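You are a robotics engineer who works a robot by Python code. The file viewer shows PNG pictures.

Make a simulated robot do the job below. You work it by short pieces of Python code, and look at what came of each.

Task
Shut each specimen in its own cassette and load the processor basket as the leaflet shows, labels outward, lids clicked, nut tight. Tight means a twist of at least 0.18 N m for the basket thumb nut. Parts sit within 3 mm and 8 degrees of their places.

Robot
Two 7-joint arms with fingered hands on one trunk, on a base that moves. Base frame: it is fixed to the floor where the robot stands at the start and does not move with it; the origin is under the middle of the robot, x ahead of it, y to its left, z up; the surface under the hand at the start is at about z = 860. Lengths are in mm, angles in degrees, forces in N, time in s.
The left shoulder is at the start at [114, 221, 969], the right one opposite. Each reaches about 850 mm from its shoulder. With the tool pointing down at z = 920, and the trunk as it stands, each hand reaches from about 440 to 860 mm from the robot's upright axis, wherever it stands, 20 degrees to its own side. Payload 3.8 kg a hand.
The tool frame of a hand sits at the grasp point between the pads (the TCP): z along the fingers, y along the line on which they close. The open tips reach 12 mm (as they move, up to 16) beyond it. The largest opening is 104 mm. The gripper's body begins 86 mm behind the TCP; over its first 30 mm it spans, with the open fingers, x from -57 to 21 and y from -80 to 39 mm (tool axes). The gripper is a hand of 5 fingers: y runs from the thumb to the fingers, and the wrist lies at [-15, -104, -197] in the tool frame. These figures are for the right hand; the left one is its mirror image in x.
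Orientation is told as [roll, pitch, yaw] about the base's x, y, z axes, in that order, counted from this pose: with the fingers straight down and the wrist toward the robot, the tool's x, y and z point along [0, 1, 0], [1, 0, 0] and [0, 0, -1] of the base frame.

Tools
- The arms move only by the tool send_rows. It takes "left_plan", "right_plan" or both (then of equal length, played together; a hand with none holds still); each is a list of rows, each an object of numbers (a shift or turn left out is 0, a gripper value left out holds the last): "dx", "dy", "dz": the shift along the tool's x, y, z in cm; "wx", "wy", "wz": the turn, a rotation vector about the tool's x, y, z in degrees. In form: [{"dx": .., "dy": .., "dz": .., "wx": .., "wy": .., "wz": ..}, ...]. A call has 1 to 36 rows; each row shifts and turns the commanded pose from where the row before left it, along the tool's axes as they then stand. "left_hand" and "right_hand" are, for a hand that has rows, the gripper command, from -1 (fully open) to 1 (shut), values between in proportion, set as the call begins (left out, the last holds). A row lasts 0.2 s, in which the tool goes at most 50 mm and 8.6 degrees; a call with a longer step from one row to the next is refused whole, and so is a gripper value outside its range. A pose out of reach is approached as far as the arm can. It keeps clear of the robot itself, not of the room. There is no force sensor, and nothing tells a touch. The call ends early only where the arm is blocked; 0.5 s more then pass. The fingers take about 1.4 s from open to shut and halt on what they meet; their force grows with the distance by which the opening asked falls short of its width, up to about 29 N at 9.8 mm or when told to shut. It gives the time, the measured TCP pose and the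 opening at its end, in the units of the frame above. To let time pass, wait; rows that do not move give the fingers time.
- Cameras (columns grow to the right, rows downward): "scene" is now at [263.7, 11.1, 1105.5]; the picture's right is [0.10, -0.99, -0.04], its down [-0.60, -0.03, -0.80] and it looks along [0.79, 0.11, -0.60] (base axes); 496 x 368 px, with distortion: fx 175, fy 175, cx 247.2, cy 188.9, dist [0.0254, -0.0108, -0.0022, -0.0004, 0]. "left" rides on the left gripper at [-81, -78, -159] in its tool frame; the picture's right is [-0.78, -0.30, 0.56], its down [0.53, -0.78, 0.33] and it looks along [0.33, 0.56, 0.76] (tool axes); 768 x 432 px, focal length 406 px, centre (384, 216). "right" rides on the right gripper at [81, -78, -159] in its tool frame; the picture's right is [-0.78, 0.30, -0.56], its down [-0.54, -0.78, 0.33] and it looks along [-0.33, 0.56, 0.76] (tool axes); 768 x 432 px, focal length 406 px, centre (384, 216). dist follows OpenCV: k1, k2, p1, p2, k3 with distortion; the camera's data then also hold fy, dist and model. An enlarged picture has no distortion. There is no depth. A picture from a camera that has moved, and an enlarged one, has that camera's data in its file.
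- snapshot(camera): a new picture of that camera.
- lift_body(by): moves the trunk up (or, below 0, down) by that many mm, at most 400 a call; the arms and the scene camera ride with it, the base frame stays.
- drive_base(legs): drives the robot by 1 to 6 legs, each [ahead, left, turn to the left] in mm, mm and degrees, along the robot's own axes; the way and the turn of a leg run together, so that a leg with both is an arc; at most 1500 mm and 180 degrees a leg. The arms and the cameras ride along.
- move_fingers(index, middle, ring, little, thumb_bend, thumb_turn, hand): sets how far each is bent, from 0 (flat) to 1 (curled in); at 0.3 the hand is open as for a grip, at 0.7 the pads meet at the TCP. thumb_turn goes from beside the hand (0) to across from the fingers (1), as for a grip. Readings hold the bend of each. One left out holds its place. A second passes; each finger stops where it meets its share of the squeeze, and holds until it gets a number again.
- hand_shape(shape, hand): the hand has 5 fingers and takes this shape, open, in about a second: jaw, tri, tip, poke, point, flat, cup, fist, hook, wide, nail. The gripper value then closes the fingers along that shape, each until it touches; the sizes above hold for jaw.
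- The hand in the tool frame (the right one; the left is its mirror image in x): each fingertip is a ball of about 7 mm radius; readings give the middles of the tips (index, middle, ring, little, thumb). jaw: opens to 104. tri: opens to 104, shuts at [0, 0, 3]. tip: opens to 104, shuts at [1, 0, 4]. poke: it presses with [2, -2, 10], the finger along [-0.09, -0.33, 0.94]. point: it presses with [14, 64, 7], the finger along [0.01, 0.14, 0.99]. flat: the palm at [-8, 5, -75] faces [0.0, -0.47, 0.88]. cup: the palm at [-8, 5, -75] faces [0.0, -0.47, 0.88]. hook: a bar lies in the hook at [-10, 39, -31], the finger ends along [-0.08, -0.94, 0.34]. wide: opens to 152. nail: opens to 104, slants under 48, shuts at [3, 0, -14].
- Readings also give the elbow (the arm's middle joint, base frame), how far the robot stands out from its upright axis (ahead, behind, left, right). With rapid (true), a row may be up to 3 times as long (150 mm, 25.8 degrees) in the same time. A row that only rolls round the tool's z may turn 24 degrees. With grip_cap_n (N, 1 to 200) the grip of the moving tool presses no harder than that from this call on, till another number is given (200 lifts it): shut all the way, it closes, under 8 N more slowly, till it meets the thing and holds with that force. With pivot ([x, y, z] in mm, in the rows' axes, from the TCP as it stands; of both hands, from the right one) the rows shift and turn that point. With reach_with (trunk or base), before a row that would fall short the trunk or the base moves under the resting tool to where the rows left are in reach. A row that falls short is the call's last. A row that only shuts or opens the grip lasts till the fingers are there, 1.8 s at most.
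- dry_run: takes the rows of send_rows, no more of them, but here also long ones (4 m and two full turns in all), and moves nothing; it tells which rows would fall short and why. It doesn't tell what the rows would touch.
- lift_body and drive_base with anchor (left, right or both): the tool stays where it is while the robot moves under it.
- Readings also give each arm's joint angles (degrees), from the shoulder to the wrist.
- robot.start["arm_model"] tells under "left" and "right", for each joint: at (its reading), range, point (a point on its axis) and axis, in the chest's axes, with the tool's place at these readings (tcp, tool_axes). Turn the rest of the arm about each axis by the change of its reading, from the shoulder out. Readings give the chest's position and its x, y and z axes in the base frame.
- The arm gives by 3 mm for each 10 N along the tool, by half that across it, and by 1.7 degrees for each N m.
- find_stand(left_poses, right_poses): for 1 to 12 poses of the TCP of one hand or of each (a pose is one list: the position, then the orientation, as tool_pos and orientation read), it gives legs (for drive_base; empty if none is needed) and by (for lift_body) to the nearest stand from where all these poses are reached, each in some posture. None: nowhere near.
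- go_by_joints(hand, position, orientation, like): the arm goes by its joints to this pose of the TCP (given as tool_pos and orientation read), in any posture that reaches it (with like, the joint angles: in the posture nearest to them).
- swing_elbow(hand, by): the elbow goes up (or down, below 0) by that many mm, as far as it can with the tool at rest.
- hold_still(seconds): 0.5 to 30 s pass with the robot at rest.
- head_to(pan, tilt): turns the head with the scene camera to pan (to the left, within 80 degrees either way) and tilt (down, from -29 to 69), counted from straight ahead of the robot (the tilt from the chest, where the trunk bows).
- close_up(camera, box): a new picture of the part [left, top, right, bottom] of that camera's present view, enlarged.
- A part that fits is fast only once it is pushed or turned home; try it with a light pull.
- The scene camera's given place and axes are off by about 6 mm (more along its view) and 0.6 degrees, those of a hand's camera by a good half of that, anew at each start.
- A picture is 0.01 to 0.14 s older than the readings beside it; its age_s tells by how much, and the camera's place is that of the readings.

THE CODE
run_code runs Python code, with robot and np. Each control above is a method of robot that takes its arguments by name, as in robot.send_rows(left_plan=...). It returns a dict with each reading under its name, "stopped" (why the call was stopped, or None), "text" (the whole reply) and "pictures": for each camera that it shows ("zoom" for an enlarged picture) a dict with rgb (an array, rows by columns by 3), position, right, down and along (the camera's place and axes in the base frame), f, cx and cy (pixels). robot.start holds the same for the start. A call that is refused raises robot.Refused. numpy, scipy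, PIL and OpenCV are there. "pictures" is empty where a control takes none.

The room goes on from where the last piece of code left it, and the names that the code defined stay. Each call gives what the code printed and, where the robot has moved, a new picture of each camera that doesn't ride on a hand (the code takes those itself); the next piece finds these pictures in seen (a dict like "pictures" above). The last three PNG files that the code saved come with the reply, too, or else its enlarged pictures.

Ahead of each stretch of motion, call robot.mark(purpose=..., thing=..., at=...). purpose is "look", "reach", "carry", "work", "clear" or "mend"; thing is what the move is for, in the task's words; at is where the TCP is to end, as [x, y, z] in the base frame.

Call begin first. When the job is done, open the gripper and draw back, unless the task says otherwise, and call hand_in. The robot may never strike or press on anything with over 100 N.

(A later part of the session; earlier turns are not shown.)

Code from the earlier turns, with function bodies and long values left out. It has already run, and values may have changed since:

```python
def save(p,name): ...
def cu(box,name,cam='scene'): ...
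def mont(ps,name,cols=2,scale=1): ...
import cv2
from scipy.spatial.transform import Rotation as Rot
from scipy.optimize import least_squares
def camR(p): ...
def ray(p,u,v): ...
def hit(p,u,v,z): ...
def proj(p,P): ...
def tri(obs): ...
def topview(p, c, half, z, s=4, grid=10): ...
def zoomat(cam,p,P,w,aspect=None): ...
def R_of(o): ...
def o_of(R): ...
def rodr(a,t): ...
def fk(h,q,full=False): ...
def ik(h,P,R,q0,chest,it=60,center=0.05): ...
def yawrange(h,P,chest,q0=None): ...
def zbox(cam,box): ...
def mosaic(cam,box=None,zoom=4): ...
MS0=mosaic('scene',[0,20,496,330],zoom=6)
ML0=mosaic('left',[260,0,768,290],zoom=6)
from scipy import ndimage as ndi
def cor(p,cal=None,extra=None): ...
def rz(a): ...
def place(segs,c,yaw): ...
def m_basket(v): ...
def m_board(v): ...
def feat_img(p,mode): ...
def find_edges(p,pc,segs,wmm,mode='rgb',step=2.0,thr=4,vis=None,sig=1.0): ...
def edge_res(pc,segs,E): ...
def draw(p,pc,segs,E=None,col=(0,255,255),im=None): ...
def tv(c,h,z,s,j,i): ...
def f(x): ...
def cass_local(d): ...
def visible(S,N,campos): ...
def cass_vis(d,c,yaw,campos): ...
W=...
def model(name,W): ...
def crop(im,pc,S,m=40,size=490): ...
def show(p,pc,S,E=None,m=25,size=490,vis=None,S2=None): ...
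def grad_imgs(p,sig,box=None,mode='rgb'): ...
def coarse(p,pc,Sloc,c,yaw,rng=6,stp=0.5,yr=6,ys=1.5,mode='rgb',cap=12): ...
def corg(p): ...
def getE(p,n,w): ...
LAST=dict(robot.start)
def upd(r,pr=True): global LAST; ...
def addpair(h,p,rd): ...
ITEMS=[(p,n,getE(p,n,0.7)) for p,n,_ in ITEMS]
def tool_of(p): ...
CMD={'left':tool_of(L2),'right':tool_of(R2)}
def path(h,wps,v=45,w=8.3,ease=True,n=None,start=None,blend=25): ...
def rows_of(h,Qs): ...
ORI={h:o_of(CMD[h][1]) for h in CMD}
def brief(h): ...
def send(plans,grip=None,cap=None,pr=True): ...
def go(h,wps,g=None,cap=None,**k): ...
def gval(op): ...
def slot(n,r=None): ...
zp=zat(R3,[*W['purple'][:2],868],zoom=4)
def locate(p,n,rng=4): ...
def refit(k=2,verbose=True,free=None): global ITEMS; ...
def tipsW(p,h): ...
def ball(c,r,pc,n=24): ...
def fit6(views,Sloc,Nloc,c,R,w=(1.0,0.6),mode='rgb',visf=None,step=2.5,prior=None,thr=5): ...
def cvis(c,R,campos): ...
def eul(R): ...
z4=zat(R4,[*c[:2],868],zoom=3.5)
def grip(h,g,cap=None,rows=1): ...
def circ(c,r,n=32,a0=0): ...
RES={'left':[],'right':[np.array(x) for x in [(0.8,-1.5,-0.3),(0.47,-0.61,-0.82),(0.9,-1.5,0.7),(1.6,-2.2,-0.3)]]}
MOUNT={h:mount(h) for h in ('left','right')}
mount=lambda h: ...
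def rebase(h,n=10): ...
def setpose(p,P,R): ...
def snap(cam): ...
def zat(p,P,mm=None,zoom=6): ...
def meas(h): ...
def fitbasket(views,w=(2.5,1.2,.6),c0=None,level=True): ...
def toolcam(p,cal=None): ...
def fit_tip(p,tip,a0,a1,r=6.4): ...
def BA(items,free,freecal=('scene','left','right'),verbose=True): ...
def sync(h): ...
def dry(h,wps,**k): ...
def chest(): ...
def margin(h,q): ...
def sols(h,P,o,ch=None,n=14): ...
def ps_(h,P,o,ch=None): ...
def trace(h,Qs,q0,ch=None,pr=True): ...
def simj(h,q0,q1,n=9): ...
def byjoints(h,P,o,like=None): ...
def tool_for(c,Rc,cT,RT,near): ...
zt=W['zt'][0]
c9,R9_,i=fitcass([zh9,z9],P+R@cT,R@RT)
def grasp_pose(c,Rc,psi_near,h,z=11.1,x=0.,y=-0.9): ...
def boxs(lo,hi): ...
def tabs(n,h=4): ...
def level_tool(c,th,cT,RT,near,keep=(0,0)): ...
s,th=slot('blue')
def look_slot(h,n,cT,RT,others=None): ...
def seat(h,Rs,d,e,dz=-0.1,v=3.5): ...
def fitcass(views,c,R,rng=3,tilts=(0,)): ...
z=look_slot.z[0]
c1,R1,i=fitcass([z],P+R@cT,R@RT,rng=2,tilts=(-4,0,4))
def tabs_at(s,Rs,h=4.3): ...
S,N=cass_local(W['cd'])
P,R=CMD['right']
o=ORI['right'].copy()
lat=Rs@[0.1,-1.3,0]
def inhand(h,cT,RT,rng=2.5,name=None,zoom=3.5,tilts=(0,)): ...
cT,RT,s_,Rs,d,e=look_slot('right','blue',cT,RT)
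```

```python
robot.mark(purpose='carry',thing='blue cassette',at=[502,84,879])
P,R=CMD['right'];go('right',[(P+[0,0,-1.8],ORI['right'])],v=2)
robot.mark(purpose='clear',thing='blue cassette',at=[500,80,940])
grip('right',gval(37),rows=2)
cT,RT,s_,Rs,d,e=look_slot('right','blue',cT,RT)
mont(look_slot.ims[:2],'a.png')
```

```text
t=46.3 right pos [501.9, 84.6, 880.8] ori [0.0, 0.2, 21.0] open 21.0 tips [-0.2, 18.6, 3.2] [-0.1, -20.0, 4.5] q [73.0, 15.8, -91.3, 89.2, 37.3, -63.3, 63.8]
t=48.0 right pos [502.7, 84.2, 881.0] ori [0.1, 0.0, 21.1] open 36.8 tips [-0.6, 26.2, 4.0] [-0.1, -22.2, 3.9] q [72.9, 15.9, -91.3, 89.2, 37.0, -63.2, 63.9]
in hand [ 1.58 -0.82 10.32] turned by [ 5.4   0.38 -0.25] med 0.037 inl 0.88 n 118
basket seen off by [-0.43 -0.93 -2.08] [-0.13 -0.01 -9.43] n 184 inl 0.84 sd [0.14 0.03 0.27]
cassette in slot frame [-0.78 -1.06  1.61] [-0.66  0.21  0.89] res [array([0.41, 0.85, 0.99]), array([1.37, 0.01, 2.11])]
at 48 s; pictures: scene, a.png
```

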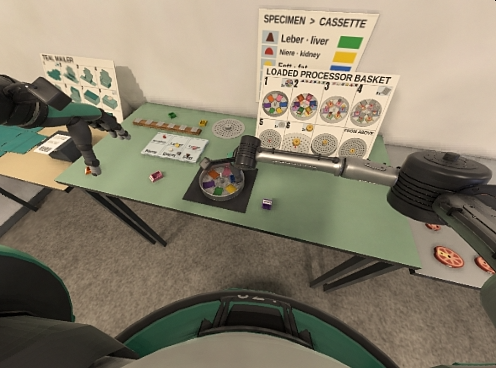

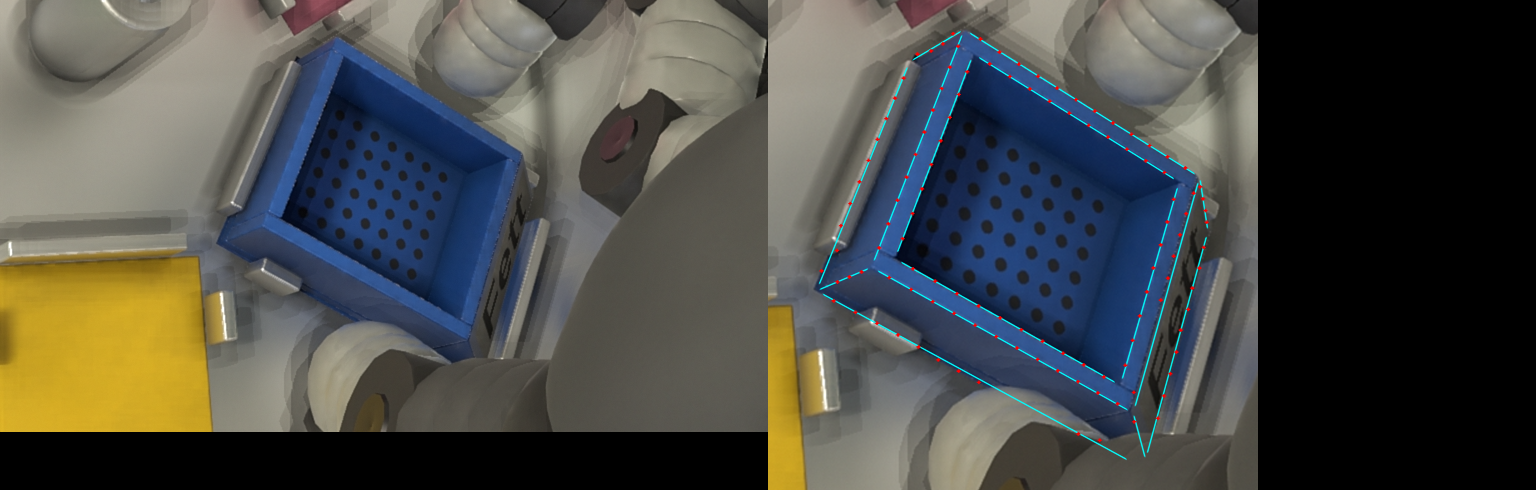

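```python
p,z,i=inhand.last;pc=corg(z);E=i['Es'][0][1]
def f(x):
    d_=W['cd'].copy();d_[:6]=x[3:9];S=cass_local(d_)[0]@(Rs@rz(x[2])).T+s_+Rs@[x[0],x[1],0]
    r=edge_res(pc,S,E);return np.r_[np.sign(r)*np.sqrt(np.log1p((r/.08)**2))*.08/.15,(x[3:9]-W['cd'][:6])/.5]
so=least_squares(f,np.r_[0,-.3,.8,W['cd'][:6]]);print(so.x,W['cd'])
DEPTH=1.0095
_fitcass=fitcass
def fitcass(views,c,R,rng=3,tilts=(0,)):
    o=corg(views[0])['position']
    if len(views)>1: return _fitcass(views,c,R,rng,tilts)
    c,R,i=_fitcass(views,o+(np.array(c)-o)/DEPTH,R,rng,tilts);return o+(c-o)*DEPTH,R,i
P,R=CMD['right'];c1,R1,i=fitcass([z],s_,Rs);print(Rs.T@(c1-s_),R.T@(c1-P))
wl=[([370,200,1010],[25,0,-45]),([350,10,945],[68,0,-95]),([362,-21.5,896],[75,0,-99]),([399,-27,884],[75,0,-99])]
o,m=trace('left',path('left',wl),LAST['left_joint angles'])
wl2=wl+[([399,-27,945],[60,0,-90]),([467,178,955],[-15,0,20.6]),([467,178,880],[-15,0,20.6])]
o,m=trace('left',path('left',wl2),LAST['left_joint angles'])
```

```text
[ 0.03 -0.32  0.93 41.43 27.94 12.18 11.3   9.3   1.94] [40.89 27.88 11.73 11.83  9.48  1.93  2.53]
[-0.05 -0.32  0.07] [ 0.84 -0.09 11.87]
left margins [6, 4, -1, -1, -1, -1, -1, -1, -1, -1, -1, -1, -1, -1, 4, 14, 22, 25] end [ -6.  29. -41. 119.  11. -14. -77.]
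left margins [6, 3, -1, -1, -1, -1, -1, -1, -1, -1, -1, -1, -1, -1, 7, 18, 21, 15, 12, 11, 11, 12, 13, 14, 15, 16, 17, 18, 18, 18, 17, 18, 18, 18, 19, 21, 23] end [  3.  14. -10. 121.   3. -79.  42.]
at 48 s; pictures: none, as the robot has not moved
```

```python
wl=[([440,230,1010],[0,0,-60]),([400,30,965],[45,0,-95]),([362,-21.5,915],[75,0,-99]),([366,-22,893],[75,0,-99])]
o,m=trace('left',path('left',wl,blend=50),LAST['left_joint angles'])
for x in path('left',wl,blend=50)[::3]:
    R=R_of(x[3:]);print(np.round(x),'cam',np.round(x[:3]+R@MOUNT['left'][0]))
P0=CMD['right'][0];wr=[(P0+[0,0,70],ORI['right'][2]),([470,-290,1010],10)]
dry('right',wr,blend=30)
```

```text
left margins [8, 10, 13, 15, 18, 22, 24, 25, 23, 19, 15, 12, 9, 8, 7, 7, 8, 11, 15, 19] end [ -4.  38. -50. 125. -24. -16. -38.]
[ 383.  336. 1078.   -0.   -0.   -4.] cam [ 299.  262. 1236.]
[ 407.  291. 1049.   -0.   -0.  -28.] cam [ 300.  257. 1208.]
[ 429.  243. 1020.    1.   -0.  -51.] cam [ 315.  252. 1177.]
[428. 169. 996.  14.   0. -71.] cam [ 293.  205. 1131.]
[411.  87. 978.  32.   0. -85.] cam [ 252.  151. 1069.]
[390.  18. 951.  53.   0. -96.] cam [223. 113. 982.]
[364. -21. 910.  74.   0. -99.] cam [204.  84. 875.]
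right 12 rows: every row is in reach
at 48 s; pictures: scene
```

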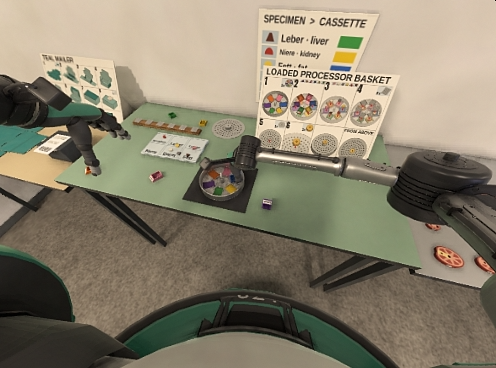

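```python
robot.mark(purpose='clear',thing='blue cassette',at=[470,-290,1010])
go('right',wr,blend=30)
robot.mark(purpose='mend',thing='purple cassette standing on end',at=[399,-27,884])
upd(robot.hand_shape(shape='tip',hand='left'),False)
sync('left')
S11=snap('scene');z11=zat(S11,[402,-28,880])
cs2,Rs2,i=fit6([z11],*cass_local(W['cd']),[402,-28,zt+20.6],Rs if False else R9_,w=(2,1,.6),visf=cvis,prior=[5,5,.3,.3,.3,8]);print(cs2,Rs2,i['inl'])
dry('left',wl,blend=50);dry('left',wl+[([399,-27,884],[75,0,-99]),([399,-27,945],[60,0,-90]),([467,178,955],[-15,0,20.6]),([467,178,880],[-15,0,20.6])],blend=50)
save(zat(S11,W['basket'][:3]),'a.png')
```

```text
t=50.9 right pos [472.2, -289.0, 1011.2] ori [-0.1, 0.2, 10.2] open 37.8 tips [-0.6, 26.2, 4.0] [0.3, -25.4, 3.0] q [77.9, 81.5, -77.1, 120.7, 66.5, -57.3, 34.9]
sync left [-0.17 -0.62  0.37] [0.02 0.04 0.04]
[401.78 -28.15 881.43] [[ 0.    0.15 -0.99]
 [ 0.01  0.99  0.15]
 [ 1.   -0.01  0.  ]] 0.6458333333333334
left 20 rows: every row is in reach
left 20 rows: every row is in reach
at 52 s; pictures: scene, a.png
```

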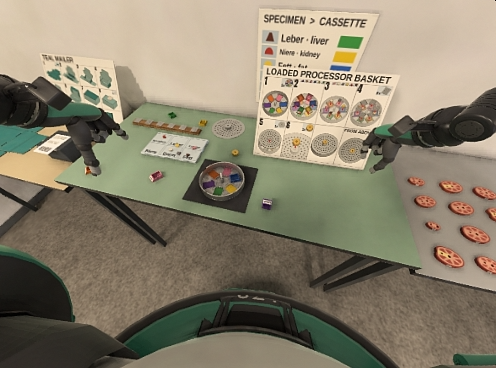

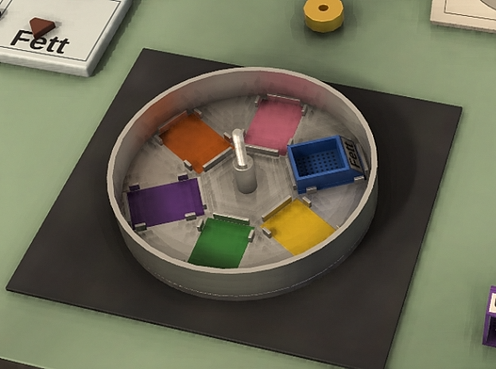

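```python
go('left',wl,g=gval(44),blend=50)
L12,P,R=meas('left');print(RES['left'][-2:],o_of(L12['raw'][1]))
z12=zat(L12,cs2,zoom=4)
c12,R12,i=fitcass([z12],cs2,Rs2,rng=5) 
print(c12,R12,i['inl'],i['med'],i['sd'])
mont([L12,z12]+i['ims'],'a.png')
```

```text
t=56.3 left pos [362.9, -23.6, 893.4] ori [75.0, 0.0, -99.0] open 43.6 tips [0.0, 29.0, 4.3] [0.0, -30.3, 2.3] q [-10.1, 33.5, -43.8, 125.7, -7.8, -14.8, -59.7]
[array([-3.79, -0.84,  0.57]), array([-3.1, -1.6,  0.4])] [ 75.08   0.04 -99.06]
[404.72 -27.19 881.51] [[-0.02  0.15 -0.99]
 [ 0.01  0.99  0.15]
 [ 1.   -0.01 -0.02]] 0.9452054794520548 0.04623723394872052 [0.51 0.32 0.21 0.52 0.85 0.44]
at 56 s; pictures: scene, a.png
```

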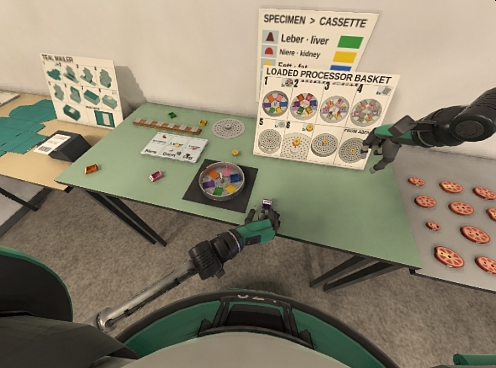

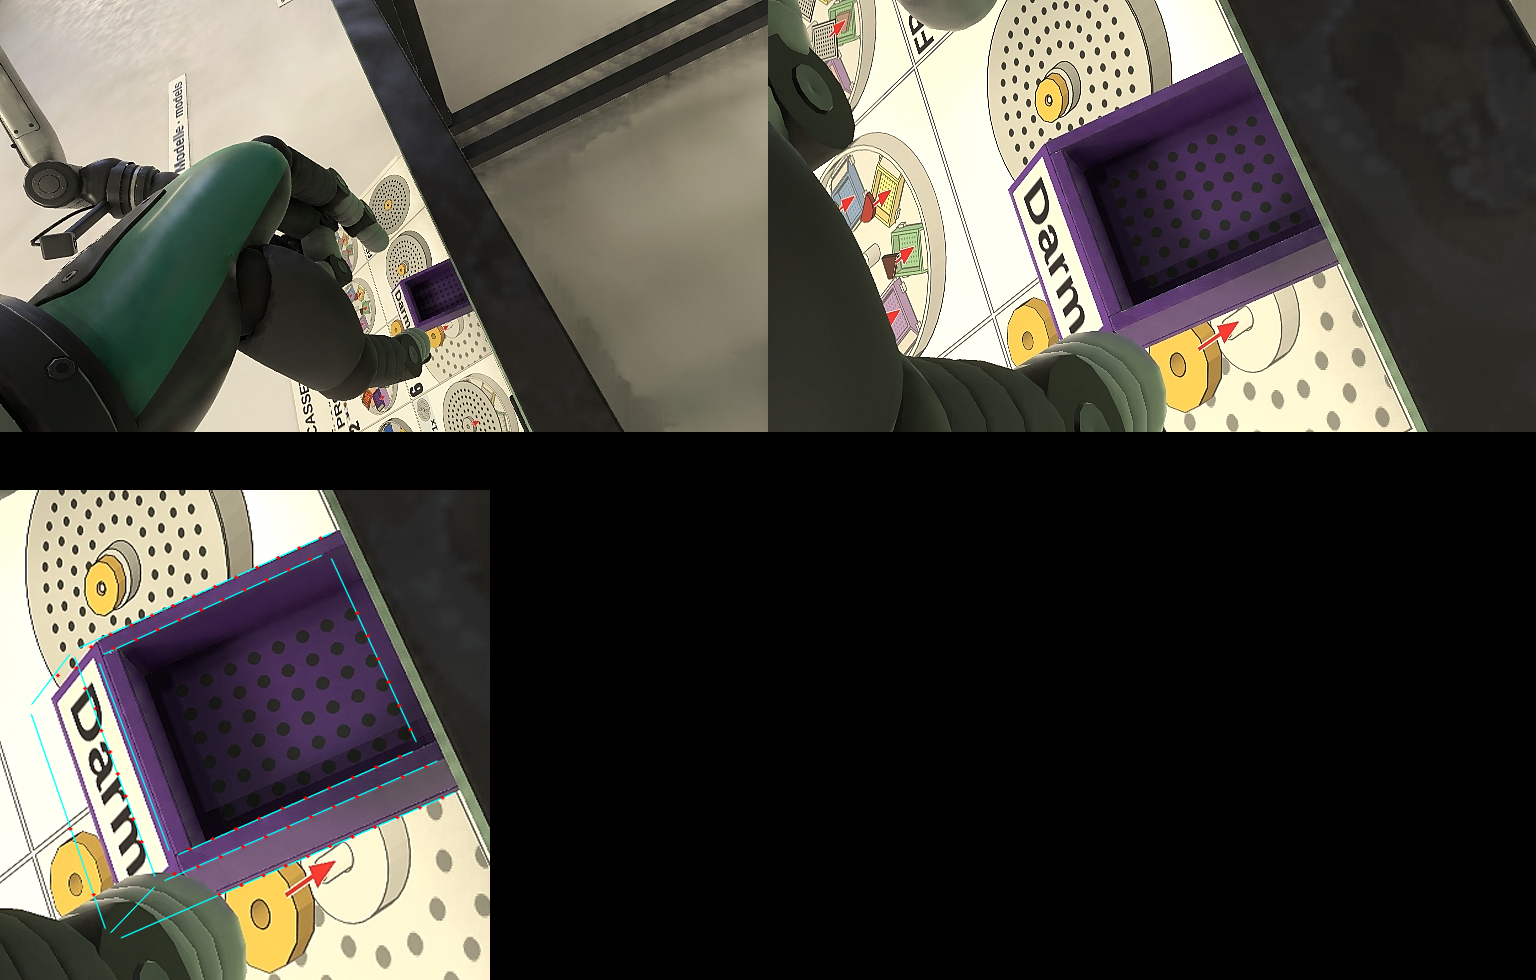

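```python
c12,R12,i=fitcass([z12],c12-[0,0,2.6],R12,rng=1);print(c12,R12,i['inl'],i['med'],i['sd']);ims=i['ims']
def fit_tip(p,tip,a0,a1,r=6.9,mode='chroma'):
    pc=toolcam(p);uv=proj(pc,tip);k=np.linalg.norm(proj(pc,ball(np.array(tip),1,pc)[:,0])-uv,axis=1).mean()
    im=feat_img(p,mode);c=uv.copy()
    for it in range(3):
        pts=[]
        for a in np.radians(np.linspace(a0,a1,30)):
            d=np.array([np.cos(a),np.sin(a)]);t=np.arange((r-3+it*.9)*k,(r+3-it*.9)*k,.5);q=(c+t[:,None]*d).astype(np.float32)
            pr=cv2.remap(im,q[None,:,0],q[None,:,1],cv2.INTER_LINEAR)[0];g=np.linalg.norm(ndi.gaussian_filter1d(pr,3,axis=0,order=1),axis=1);pts.append(q[g.argmax()])
        pts=np.array(pts);s=least_squares(lambda x:np.linalg.norm(pts-x[:2],axis=1)-x[2],np.r_[c,r*k],loss='cauchy');c=s.x[:2];r=s.x[2]/k
    im=np.asarray(p['rgb']).astype(np.uint8).copy();cv2.circle(im,tuple(int(v) for v in c),int(r*k),(0,255,255),1)
    for q in pts: cv2.circle(im,tuple(int(v) for v in q),1,(255,0,0),-1)
    print('tip offset mm',(c-uv)/k,'r',r);return c,im
tipL=np.array(LAST['left_fingertips'][0]);zt_=zat(L12,P+R@tipL,zoom=4)
uvL,im=fit_tip(zt_,tipL,-20,150,mode='rgb');ims.append(im)
ims.append(zat(snap('scene'),cs2))
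mont(ims,'a.png')
```

```text
[405.17 -27.44 878.96] [[ 0.02  0.16 -0.99]
 [-0.01  0.99  0.16]
 [ 1.    0.    0.02]] 0.9318181818181818 0.04492313008213113 [0.5  0.31 0.12 0.31 0.47 0.41]
tip offset mm [-0.39 -1.6 ] r 8.150119603452167
at 56 s; pictures: a.png
```

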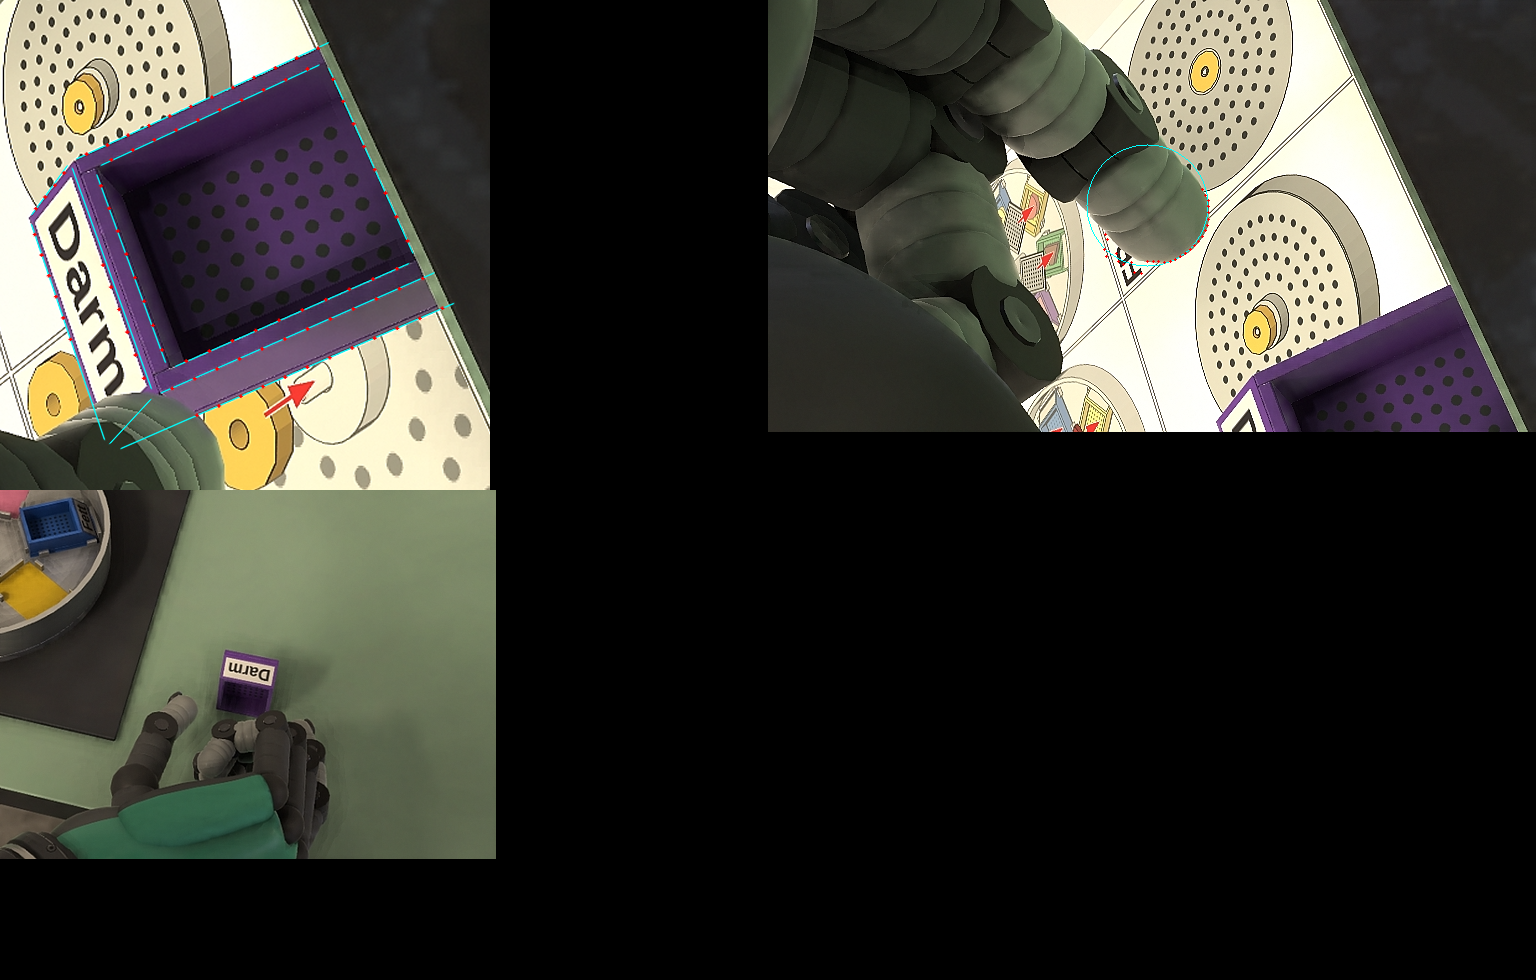

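```python
o=np.array([75,0,-99.]);Rg=R_of(o)
tgt=cs2+Rs2@[0.5,0,7.5]-Rg@[0,-0.6,3.5];print(tgt)
go('left',[(tgt+[-12,2,2],o),(tgt,o)],v=12,blend=5)
L13,P,R=meas('left');print(RES['left'][-2:]);z13=zat(L13,cs2,zoom=3.5)
best=None
for dz in (0,-2,2):
    c_,R_,i=fitcass([z13],cs2+[0,0,dz],Rs2,rng=2)
    print(c_,i['inl'],i['n'],'ball in cass',R_.T@(P+R@[0,-.6,3.5]-c_))
    if best is None or i['inl']*i['n']>best[2]['inl']*best[2]['n']: best=(c_,R_,i)
c13,R13,i=best
mont([z13]+i['ims']+[zat(snap('scene'),cs2)],'a.png')
```

```text
[390.94 -27.06 882.83]
t=57.5 left pos [390.0, -27.6, 882.2] ori [74.9, 0.0, -99.0] open 43.6 tips [0.0, 29.0, 4.3] [0.0, -30.3, 2.3] q [-4.1, 32.2, -45.4, 120.3, -5.4, -13.9, -58.9]
[array([-1.43,  1.34, -0.47]), array([-0.94, -0.54, -0.63])]
[403.18 -28.47 882.63] 0.868421052631579 76 ball in cass [-1.03  0.06  8.89]
[403.01 -28.38 879.93] 0.8641975308641975 81 ball in cass [1.6  0.03 8.83]
[403.06 -28.41 883.03] 0.8873239436619719 71 ball in cass [-1.01  0.04  8.81]
at 58 s; pictures: scene, a.png
```

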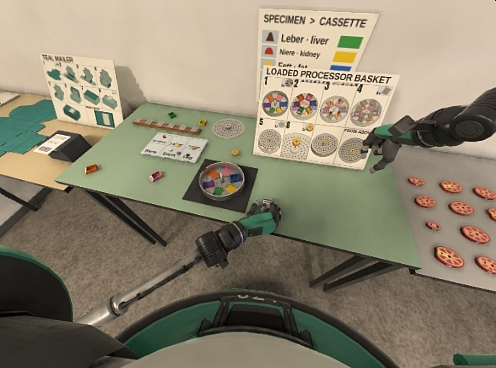

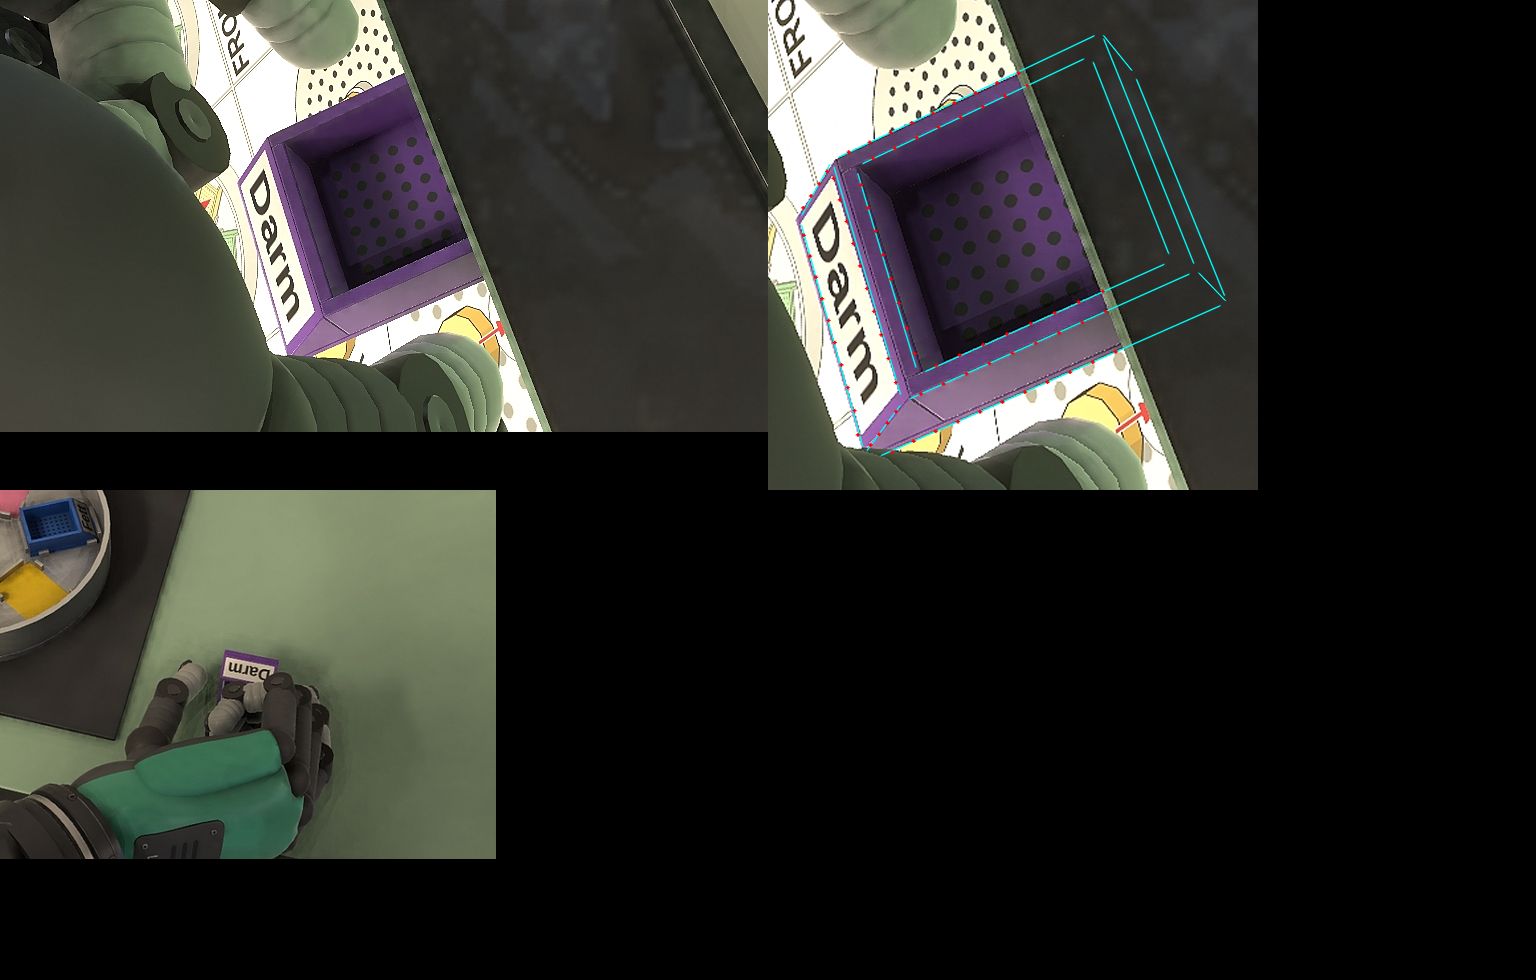

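```python
P,R=CMD['left'];q=np.r_[P-R13[:,2]*1.6,ORI['left']]
cT,RT=R.T@(c13-q[:3]),R.T@R13
send({'left':[q]*6},{'left':1},cap=4)
go('left',[(q[:3]+[0,0,30],ORI['left'])],v=12)
cT,RT=inhand('left',cT,RT);print('ball in cass',RT.T@(np.array([0,-.6,3.5])-cT))
mont([inhand.last[1],inhand.last[2]['ims'][0]],'a.png')
```

```text
t=59.2 left pos [390.7, -27.5, 879.7] ori [74.9, 0.1, -99.0] open 22.8 tips [-0.3, 18.9, 4.4] [0.0, -19.7, 3.0] q [-3.9, 32.2, -45.4, 119.9, -5.3, -13.7, -58.9]
t=60.4 left pos [390.7, -28.4, 913.5] ori [74.9, 0.0, -99.0] open 22.7 tips [-0.3, 18.9, 4.4] [0.0, -19.7, 3.0] q [-2.3, 33.8, -45.7, 125.5, -3.9, -19.1, -58.2]
in hand [-0.1   0.35 12.09] turned by [ 1.05  2.61 -1.12] med 0.047 inl 0.81 n 91
ball in cass [2.32 1.12 8.25]
at 60 s; pictures: scene, a.png
```

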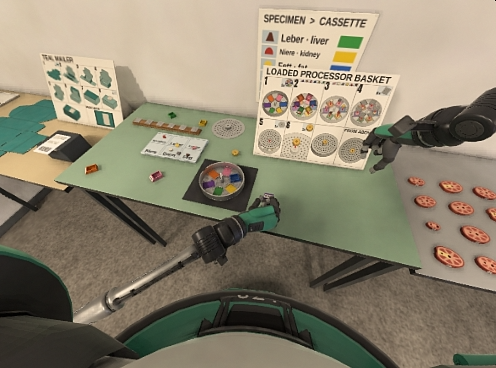

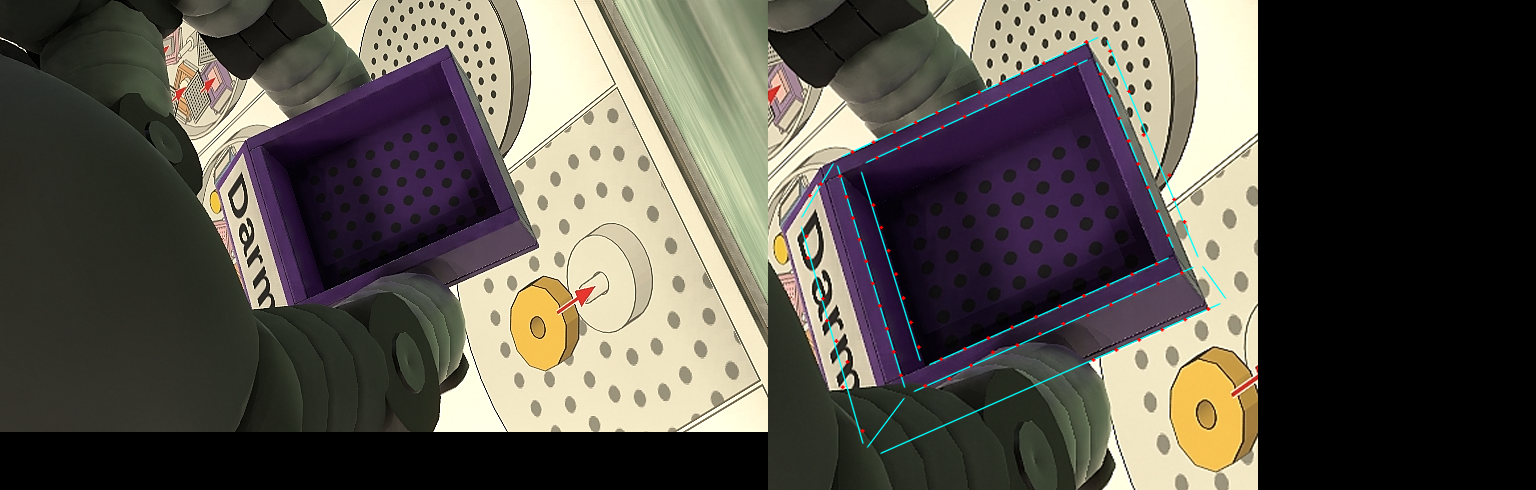

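```python
CDN=np.array([41.3,27.95,12.1,11.4,9.35,1.95,2.2])
def cam_in(pc,c,R):
    q={k:v for k,v in pc.items()};q.update(position=R.T@(pc['position']-c),right=R.T@pc['right'],down=R.T@pc['down'],along=R.T@pc['along']);return q
def fitobj(views,S,N,visf,c,R,rng=3,tilts=(0,),depth=1.0,yr=4.5,prior=None,w=(1.2,.8,.7,.5),mode='rgb',step=2.5):
    p=views[0];pc=corg(p);o=pc['position'];best=None;c=o+(np.array(c,float)-o)/depth
    for tx in tilts:
      for ty in tilts:
        R1=R@Rot.from_rotvec(np.radians([tx,ty,0])).as_matrix()
        b=coarse(p,cam_in(pc,c,R1),S[visf(c,R1,o)],[0,0,0.],0,rng=rng,yr=yr,ys=1.5,mode=mode)
        c2,R2,i=fit6(views,S,N,c+R1@b[1],R1@rz(b[2]),w=w,visf=visf,prior=prior,mode=mode,step=step)
        if best is None or i['inl']*i['n']>best[2]['inl']*best[2]['n']: best=(c2,R2,i)
    c,R,i=best
    i['ims']=[show(p,pc,(S@R.T+c),E,vis=visf(c,R,pc['position'])) for p,(pc,E) in zip(views,i['Es'])]
    return o+(c-o)*depth,R,i
DEPTH=1.0
def fitcass(views,c,R,rng=3,tilts=(0,),prior=None):
    S,N=cass_local(CDN);return fitobj(views,S,N,cvis,c,R,rng,tilts,DEPTH if len(views)==1 else 1.,prior=prior)
zblue=look_slot.z[0]
c1,R1,i=fitcass([zblue],s_,Rs);print('seated blue',Rs.T@(c1-s_),eul(Rs.T@R1),i['inl'],i['med'])
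cT,RT=inhand('left',cT,RT,rng=4);print('ball in cass',RT.T@(np.array([0,-.6,3.5])-cT))
mont([inhand.last[2]['ims'][0],i['ims'][0]],'a.png')
```

```text
seated blue [-0.07 -0.44  0.25] [-0.17 -0.17  0.85] 0.9090909090909091 0.034863257208535225
in hand [ 0.89 -1.31  8.9 ] turned by [ 1.06  0.3  -0.49] med 0.032 inl 0.94 n 88
ball in cass [ 0.57 -0.49  5.47]
at 60 s; pictures: a.png
```

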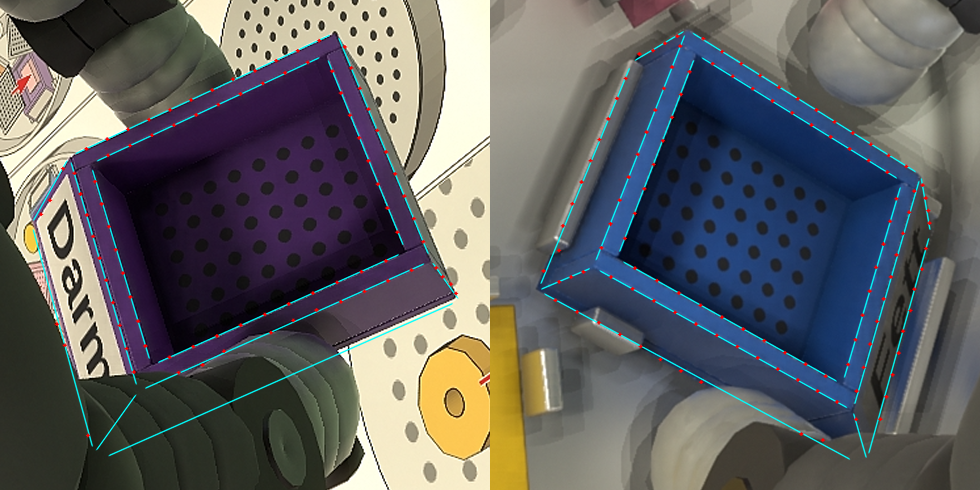

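```python
def find_dots(p,pc,P,r=0.6,win=1.2):
    g=np.asarray(p['rgb']).astype(np.float32).max(-1);H,Wd=g.shape;out=[]
    for k,X in enumerate(P):
        uv=proj(pc,X);s=pc['f']/((X-pc['position'])@pc['along']);m=int((win+2.5*r)*s)+2;u,v=int(uv[0]),int(uv[1])
        if not(m<u<Wd-m-1 and m<v<H-m-1): continue
        a=np.log(g[v-m:v+m+1,u-m:u+m+1]+10);d=cv2.GaussianBlur(a,(0,0),1.4*r*s)-cv2.GaussianBlur(a,(0,0),.6*r*s)
        yy,xx=np.mgrid[-m:m+1,-m:m+1];dd=np.where(np.hypot(xx+u-uv[0],yy+v-uv[1])<win*s,d,-9);j,i=np.unravel_index(dd.argmax(),d.shape)
        if d[j,i]<0.035 or d[j,i]<d[j-1:j+2,i-1:i+2].max(): continue
        ox=.5*(d[j,i-1]-d[j,i+1])/(d[j,i-1]-2*d[j,i]+d[j,i+1]);oy=.5*(d[j-1,i]-d[j+1,i])/(d[j-1,i]-2*d[j,i]+d[j+1,i])
        out.append((k,u-m+i+ox,v-m+j+oy,d[j,i]))
    return np.array(out).reshape(-1,4)
pc=corg(zblue);Rbl=Rs@rz(.85);cbl=s_+Rs@[0,-.35,0]
save({'rgb':topview(cam_in(pc,cbl,Rbl),(0,0),22,2,s=20,grid=2)},'a.png')
```

```text
at 60 s; pictures: a.png
```

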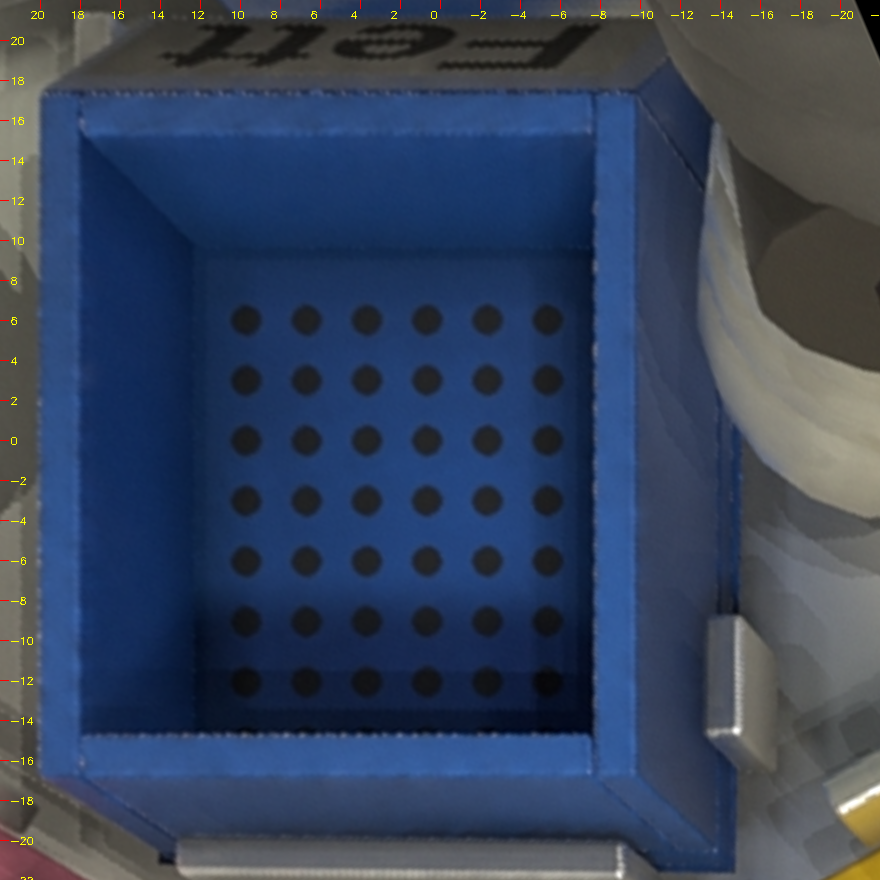

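```python
DOT=np.array([-4.55,2.3])  # centre x, height
def dots_local(D=None):
    D=DOT if D is None else D;return np.array([[D[0]+3*(i-3.5),3*(j-3),D[1]] for i in range(8) for j in range(7)])
def dots_vis(c,R,o):
    P=dots_local();oo=R.T@(o-c);H=CDN[2]
    if oo[2]<H+5: return np.zeros(len(P),bool)
    Q=P+(oo-P)*((H-P[:,2])/(oo[2]-P[:,2]))[:,None]
    return (np.abs(Q[:,1])<CDN[1]/2-CDN[5]-1.2)&(Q[:,0]<CDN[4]-1.2)&(Q[:,0]>-CDN[0]/2+CDN[5]+1.2)
def robf(r,s): return np.sign(r)*np.sqrt(np.log1p((r/s)**2))*s
def obs_cass(p,c,R,w=.6,win=1.2):
    pc=corg(p);S=cass_local(CDN)[0]@R.T+c;E=find_edges(p,pc,S,w,'rgb',step=2.5,thr=5,vis=cvis(c,R,pc['position']))
    v=np.where(dots_vis(c,R,pc['position']))[0];D=find_dots(p,pc,(dots_local()@R.T+c)[v],win=win)
    if len(D): D[:,0]=v[D[:,0].astype(int)]
    return pc,E,D
def res_cass(ob,c,R,cd=None,dot=None):
    pc,E,D=ob;r=edge_res(pc,cass_local(CDN if cd is None else cd)[0]@R.T+c,E)
    P=(dots_local(dot)@R.T+c)[D[:,0].astype(int)];rd=((proj(pc,P)-D[:,1:3])*(((P-pc['position'])@pc['along'])/pc['f'])[:,None]).ravel()
    return r,rd
def upd6(c,R,x): return c+x[:3],Rot.from_rotvec(np.radians(x[3:])).as_matrix()@R
zpur=inhand.last[1];P,R=CMD['left']
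VS=[[zblue,cbl,Rbl],[z4,np.r_[W['purple'][:2],zt],rz(W['purple'][2])],[zp,np.r_[W['purple'][:2],zt],rz(W['purple'][2])],[z12,c12,R12],[ITEMS[-1][0],np.r_[W['blue'][:2],zt],rz(W['blue'][2])],[ML0,np.r_[W['pink'][:2],zt],rz(W['pink'][2])],[MS0,np.r_[W['blue'][:2],zt],rz(W['blue'][2])]]
for v in VS[1:3]+VS[4:]: v[1],v[2],_=fitcass([v[0]],v[1],v[2],rng=1.5)
for it in range(3):
    OB=[obs_cass(*v) for v in VS]
    def f(x,raw=False):
        R_=[res_cass(ob,*upd6(v[1],v[2],x[9+6*k:15+6*k]),x[:7],x[7:9]) for k,(ob,v) in enumerate(zip(OB,VS))]
        if raw: return R_
        return np.concatenate([np.r_[robf(a,.1)/.15,robf(b,.06)/.06] for a,b in R_]+[x[9:]/5,(x[:7]-CDN)/1])
    so=least_squares(f,np.r_[CDN,DOT,np.zeros(6*len(VS))]);CDN=so.x[:7].copy();DOT=so.x[7:9].copy()
    for k,v in enumerate(VS): v[1],v[2]=upd6(v[1],v[2],so.x[9+6*k:15+6*k])
    print(CDN,DOT,[(len(a),len(b)//2,round(np.median(np.abs(a)),3),round(np.median(np.abs(b)),3) if len(b) else None) for a,b in f(so.x,True)])
print('blue seated',Rs.T@(VS[0][1]-s_),eul(Rs.T@VS[0][2]));print([ (np.round(v[1][2],1),np.round(eul(v[2])[:2],1)) for v in VS])
```

```text
[40.88 28.07 11.35 11.37  9.41  1.96  1.91] [-4.65  1.06] [(122, 42, np.float64(0.65), np.float64(0.715)), (104, 42, np.float64(0.239), np.float64(0.258)), (96, 42, np.float64(0.206), np.float64(0.254)), (95, 48, np.float64(0.148), np.float64(0.134)), (118, 42, np.float64(0.625), np.float64(0.626)), (105, 40, np.float64(0.254), np.float64(0.068)), (107, 28, np.float64(0.462), np.float64(0.244))]
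[40.88 28.06 11.23 11.35  9.4   1.97  1.8 ] [-4.67  0.93] [(99, 42, np.float64(0.165), np.float64(0.04)), (105, 42, np.float64(0.049), np.float64(0.062)), (96, 42, np.float64(0.05), np.float64(0.051)), (95, 48, np.float64(0.063), np.float64(0.048)), (107, 42, np.float64(0.197), np.float64(0.033)), (104, 40, np.float64(0.045), np.float64(0.045)), (108, 28, np.float64(0.105), np.float64(0.056))]
[40.87 28.06 11.25 11.36  9.4   1.97  1.86] [-4.67  0.94] [(103, 42, np.float64(0.13), np.float64(0.04)), (105, 42, np.float64(0.053), np.float64(0.035)), (96, 42, np.float64(0.077), np.float64(0.023)), (94, 48, np.float64(0.066), np.float64(0.022)), (107, 42, np.float64(0.176), np.float64(0.02)), (99, 40, np.float64(0.033), np.float64(0.019)), (108, 28, np.float64(0.056), np.float64(0.023))]
blue seated [0.19 0.41 0.9 ] [ 1.9  -0.94  0.76]
[(np.float64(867.9), array([ 1.8, -1.1])), (np.float64(862.1), array([1. , 0.3])), (np.float64(862.0), array([1.1, 0. ])), (np.float64(878.7), array([  3.5, -89.5])), (np.float64(861.1), array([ 1.1, -0.3])), (np.float64(862.6), array([0.7, 0. ])), (np.float64(862.2), array([0.2, 0.3]))]
at 60 s; pictures: none, as the robot has not moved
```

```python
CDN=np.array([41,28,12,11.5,9.5,2,2.]);DOT=np.array([-4.5,1.7])
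VS[0][1:]=[cbl,Rbl]
for k in (1,2,4,5,6): VS[k][2]=rz(eul(VS[k][2])[2]);VS[k][1]=VS[k][1]-[0,0,.7]
for it in range(4):
    for k,v in enumerate(VS):
        ob=obs_cass(*v,w=.8)
        pri=np.array([5,5,5,.05,.05,5]) if k!=3 else np.ones(6)*5
        def f(x): a,b=res_cass(ob,*upd6(v[1],v[2],x));return np.r_[robf(a,.15)/.25,robf(b,.08)/.06,x/pri]
        so=least_squares(f,np.zeros(6));v[1],v[2]=upd6(v[1],v[2],so.x)
        if it==3:
            a,b=res_cass(ob,v[1],v[2]);E=ob[1]
            print(k,np.round(v[1],2),np.round(eul(v[2]),1),'dots',round(np.median(np.abs(b)),3),{int(j):round(float(np.median(a[E[:,0]==j])),2) for j in np.unique(E[:,0])})
print('blue seated',Rs.T@(VS[0][1]-s_),eul(Rs.T@VS[0][2]))
```

```text
0 [501.02  85.39 868.11] [ -0.   -0.1 -68.6] dots 0.008 {0: 0.01, 1: 0.56, 2: 0.12, 3: 0.31, 4: 0.64, 5: 0.63, 6: 0.14, 7: 0.26, 9: 0.33, 10: 0.21, 12: 0.44, 13: 0.41, 14: 0.26, 15: 0.26, 16: -0.06}
1 [ 378.21 -261.55  861.39] [  0.    0.  126.3] dots 0.013 {0: 0.28, 1: 0.17, 2: -0.25, 4: 0.28, 5: 0.15, 6: -0.25, 7: -0.11, 8: 0.48, 11: 0.08, 12: -0.52, 14: 0.51, 15: -0.62}
2 [ 378.67 -261.68  860.59] [  0.1   0.  126.4] dots 0.007 {0: 0.26, 1: 0.28, 2: -0.12, 4: 0.33, 5: 0.27, 6: -0.19, 7: -0.09, 8: 0.5, 11: 0.08, 12: -0.06, 14: 0.41, 15: -0.59}
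3 [402.97 -25.68 878.54] [ -9.1 -89.8   1.7] dots 0.02 {0: -0.01, 1: 0.08, 4: 0.02, 5: 0.24, 6: -0.35, 7: -0.14, 8: 0.44, 15: -0.36, 16: 0.11}
4 [ 458.68 -102.54  861.04] [ 0.1  0.  88.5] dots 0.009 {0: 0.69, 1: 0.38, 2: -0.07, 3: -0.46, 4: 0.49, 5: 0.62, 6: 0.13, 7: 0.08, 9: 0.47, 10: -0.04, 12: 0.47, 13: 0.18, 14: 0.6, 15: -0.32, 16: -0.22}
5 [489.36 379.58 861.03] [  0.1   0.1 135.4] dots 0.01 {0: 0.17, 1: 0.1, 2: -0.16, 4: 0.11, 5: 0.16, 6: -0.07, 7: -0.11, 8: 0.42, 12: -0.27, 14: 0.4, 15: 0.27, 16: -0.07}
6 [ 458.95 -102.56  860.94] [ 0.   0.1 88.3] dots 0.018 {0: 0.01, 1: -0.02, 2: -0.23, 4: 0.03, 5: 0.04, 6: -0.11, 7: -0.2, 8: 0.3, 11: -0.05, 12: -0.4, 14: 0.34, 15: -0.49}
blue seated [-0.43 -0.1   1.16] [ 0.05 -0.03  0.84]
at 60 s; pictures: none, as the robot has not moved
```

```python
DOT=np.array([-4.5,2.05,0.33])
def dots_local(D=None):
    D=DOT if D is None else D;return np.array([[D[0]+3*(i-3.5),D[2]+3*(j-3),D[1]] for i in range(8) for j in range(7)])
def refine_cass(views,c,R,pri=None):
    pri=np.ones(6)*5. if pri is None else np.array(pri)
    for w,win in ((1.2,1.4),(1.0,1.2),(.7,1.0),(.5,.8)):
        obs=[obs_cass(p,c,R,w,win) for p in views]
        def f(x):
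            rr=[res_cass(ob,*upd6(c,R,x)) for ob in obs]
            return np.concatenate([np.r_[robf(a,.15)/.2,robf(b,.1)/.12] for a,b in rr]+[x/pri])
        so=least_squares(f,np.zeros(6));c,R=upd6(c,R,so.x)
    rr=[res_cass(ob,c,R) for ob in obs];a=np.concatenate([r[0] for r in rr]);b=np.concatenate([r[1] for r in rr])
    i=dict(n=len(a),inl=float(np.mean(np.abs(a)<.2)),med=float(np.median(np.abs(a))),nd=len(b)//2,dmed=float(np.median(np.abs(b))) if len(b) else 9,sd=np.sqrt(np.diag(np.linalg.inv(so.jac.T@so.jac))),Es=[(ob[0],ob[1]) for ob in obs])
    i['ims']=[show(p,ob[0],cass_local(CDN)[0]@R.T+c,np.r_[ob[1],np.c_[ob[2][:,:1],ob[2]]],vis=cvis(c,R,ob[0]['position'])) for p,ob in zip(views,obs)]
    return c,R,i
def fitcass(views,c,R,rng=3,tilts=(0,),prior=None):
    S,N=cass_local(CDN);c,R,i=fitobj(views,S,N,cvis,c,R,rng,tilts,1.,prior=prior,w=(1.2,.8))
    return refine_cass(views,c,R,prior)
for k,v in enumerate(VS):
    c_,R_,i=refine_cass([v[0]],v[1],v[2]);print(k,np.round(c_,2),np.round(eul(R_),1),i['n'],round(i['inl'],2),round(i['med'],3),i['nd'],round(i['dmed'],3))
    if k==0: print('  seated',Rs.T@(c_-s_),eul(Rs.T@R_))
cT,RT=inhand('left',cT,RT,rng=3,tilts=(-5,0,5));print('ball in cass',RT.T@(np.array([0,-.6,3.5])-cT),eul(CMD['left'][1]@RT),RT)
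mont([inhand.last[2]['ims'][0]],'a.png',cols=1,scale=1.5)
```

```text
0 [501.28  85.03 866.89] [  0.6  -0.4 -68.4] 115 0.87 0.054 42 0.019
  seated [-0.01  0.02 -0.07] [ 0.67 -0.31  0.99]
1 [ 378.92 -261.42  860.46] [  0.3   0.  126.1] 104 0.89 0.061 42 0.019
2 [ 378.91 -261.47  860.33] [  0.4  -0.1 126.2] 93 0.81 0.067 42 0.013
3 [403.82 -26.38 878.55] [ 11.5 -88.4 -19.7] 95 0.84 0.063 48 0.031
4 [ 458.65 -102.18  859.85] [ 0.4  0.1 88.5] 121 0.93 0.104 42 0.012
5 [489.68 379.87 860.5 ] [  0.2   0.3 135.2] 107 0.81 0.046 40 0.016
6 [ 459.81 -102.87  859.98] [ 0.   0.2 88.2] 107 0.87 0.048 28 0.023
in hand [ 0.77 -1.11  9.17] turned by [-0.29 -0.39  0.17] med 0.051 inl 0.9 n 98
ball in cass [ 0.71 -0.32  5.69] [-21.8  -89.89  14.79] [[ 0.97 -0.01 -0.26]
 [-0.   -1.    0.03]
 [-0.26 -0.03 -0.97]]
at 60 s; pictures: a.png
```

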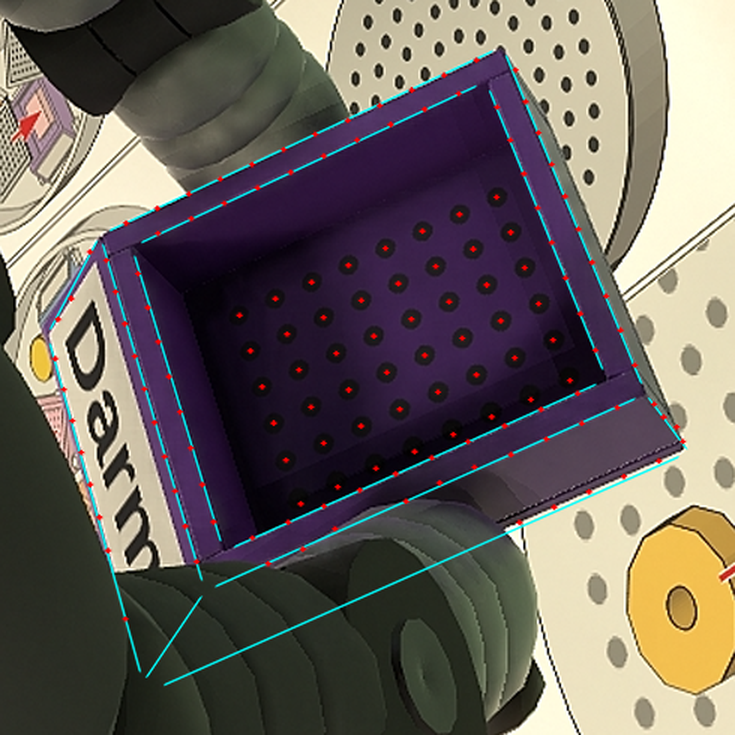

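```python
s,th=slot('purple');Pt,ot=tool_for(s+[0,0,10],rz(th),cT,RT,20);P0=CMD['left'][0];print(Pt,ot)
wps=[(P0+[8,5,45],[58,0,-90]),([Pt[0]-3,Pt[1],958],ot+[3,0,-3]),(Pt+[0,0,6],ot),(Pt,ot)]
dry('left',wps,blend=25)
robot.mark(purpose='carry',thing='purple cassette',at=[round(float(x)) for x in Pt-[0,0,9]])
go('left',wps,blend=25)
cT,RT,s_,Rs,d,e=look_slot('left','purple',cT,RT)
mont(look_slot.ims+[zat(snap('scene'),s)],'a.png')
```

```text
[467.44 179.49 888.03] [-14.9   -1.98  20.53]
left 21 rows: every row is in reach
t=65.1 left pos [466.0, 180.1, 887.8] ori [-14.7, -1.9, 20.9] open 22.7 tips [-0.3, 18.9, 4.4] [0.0, -19.7, 3.0] q [1.4, 11.9, -8.9, 122.7, 0.6, -78.6, 39.3]
in hand [ 1.01 -0.86  9.71] turned by [0.05 0.29 0.02] med 0.078 inl 0.9 n 97
basket seen off by [ 1.1  -1.35  1.06] [-0.03 -0.13 -9.64] n 187 inl 0.89 sd [0.09 0.03 0.2 ]
cassette in slot frame [1.73 0.45 8.44] [ 0.14 -0.38  0.18] res [array([-1.88,  0.27,  0.57]), array([-1.44,  0.61, -0.23])]
at 65 s; pictures: scene, a.png
```

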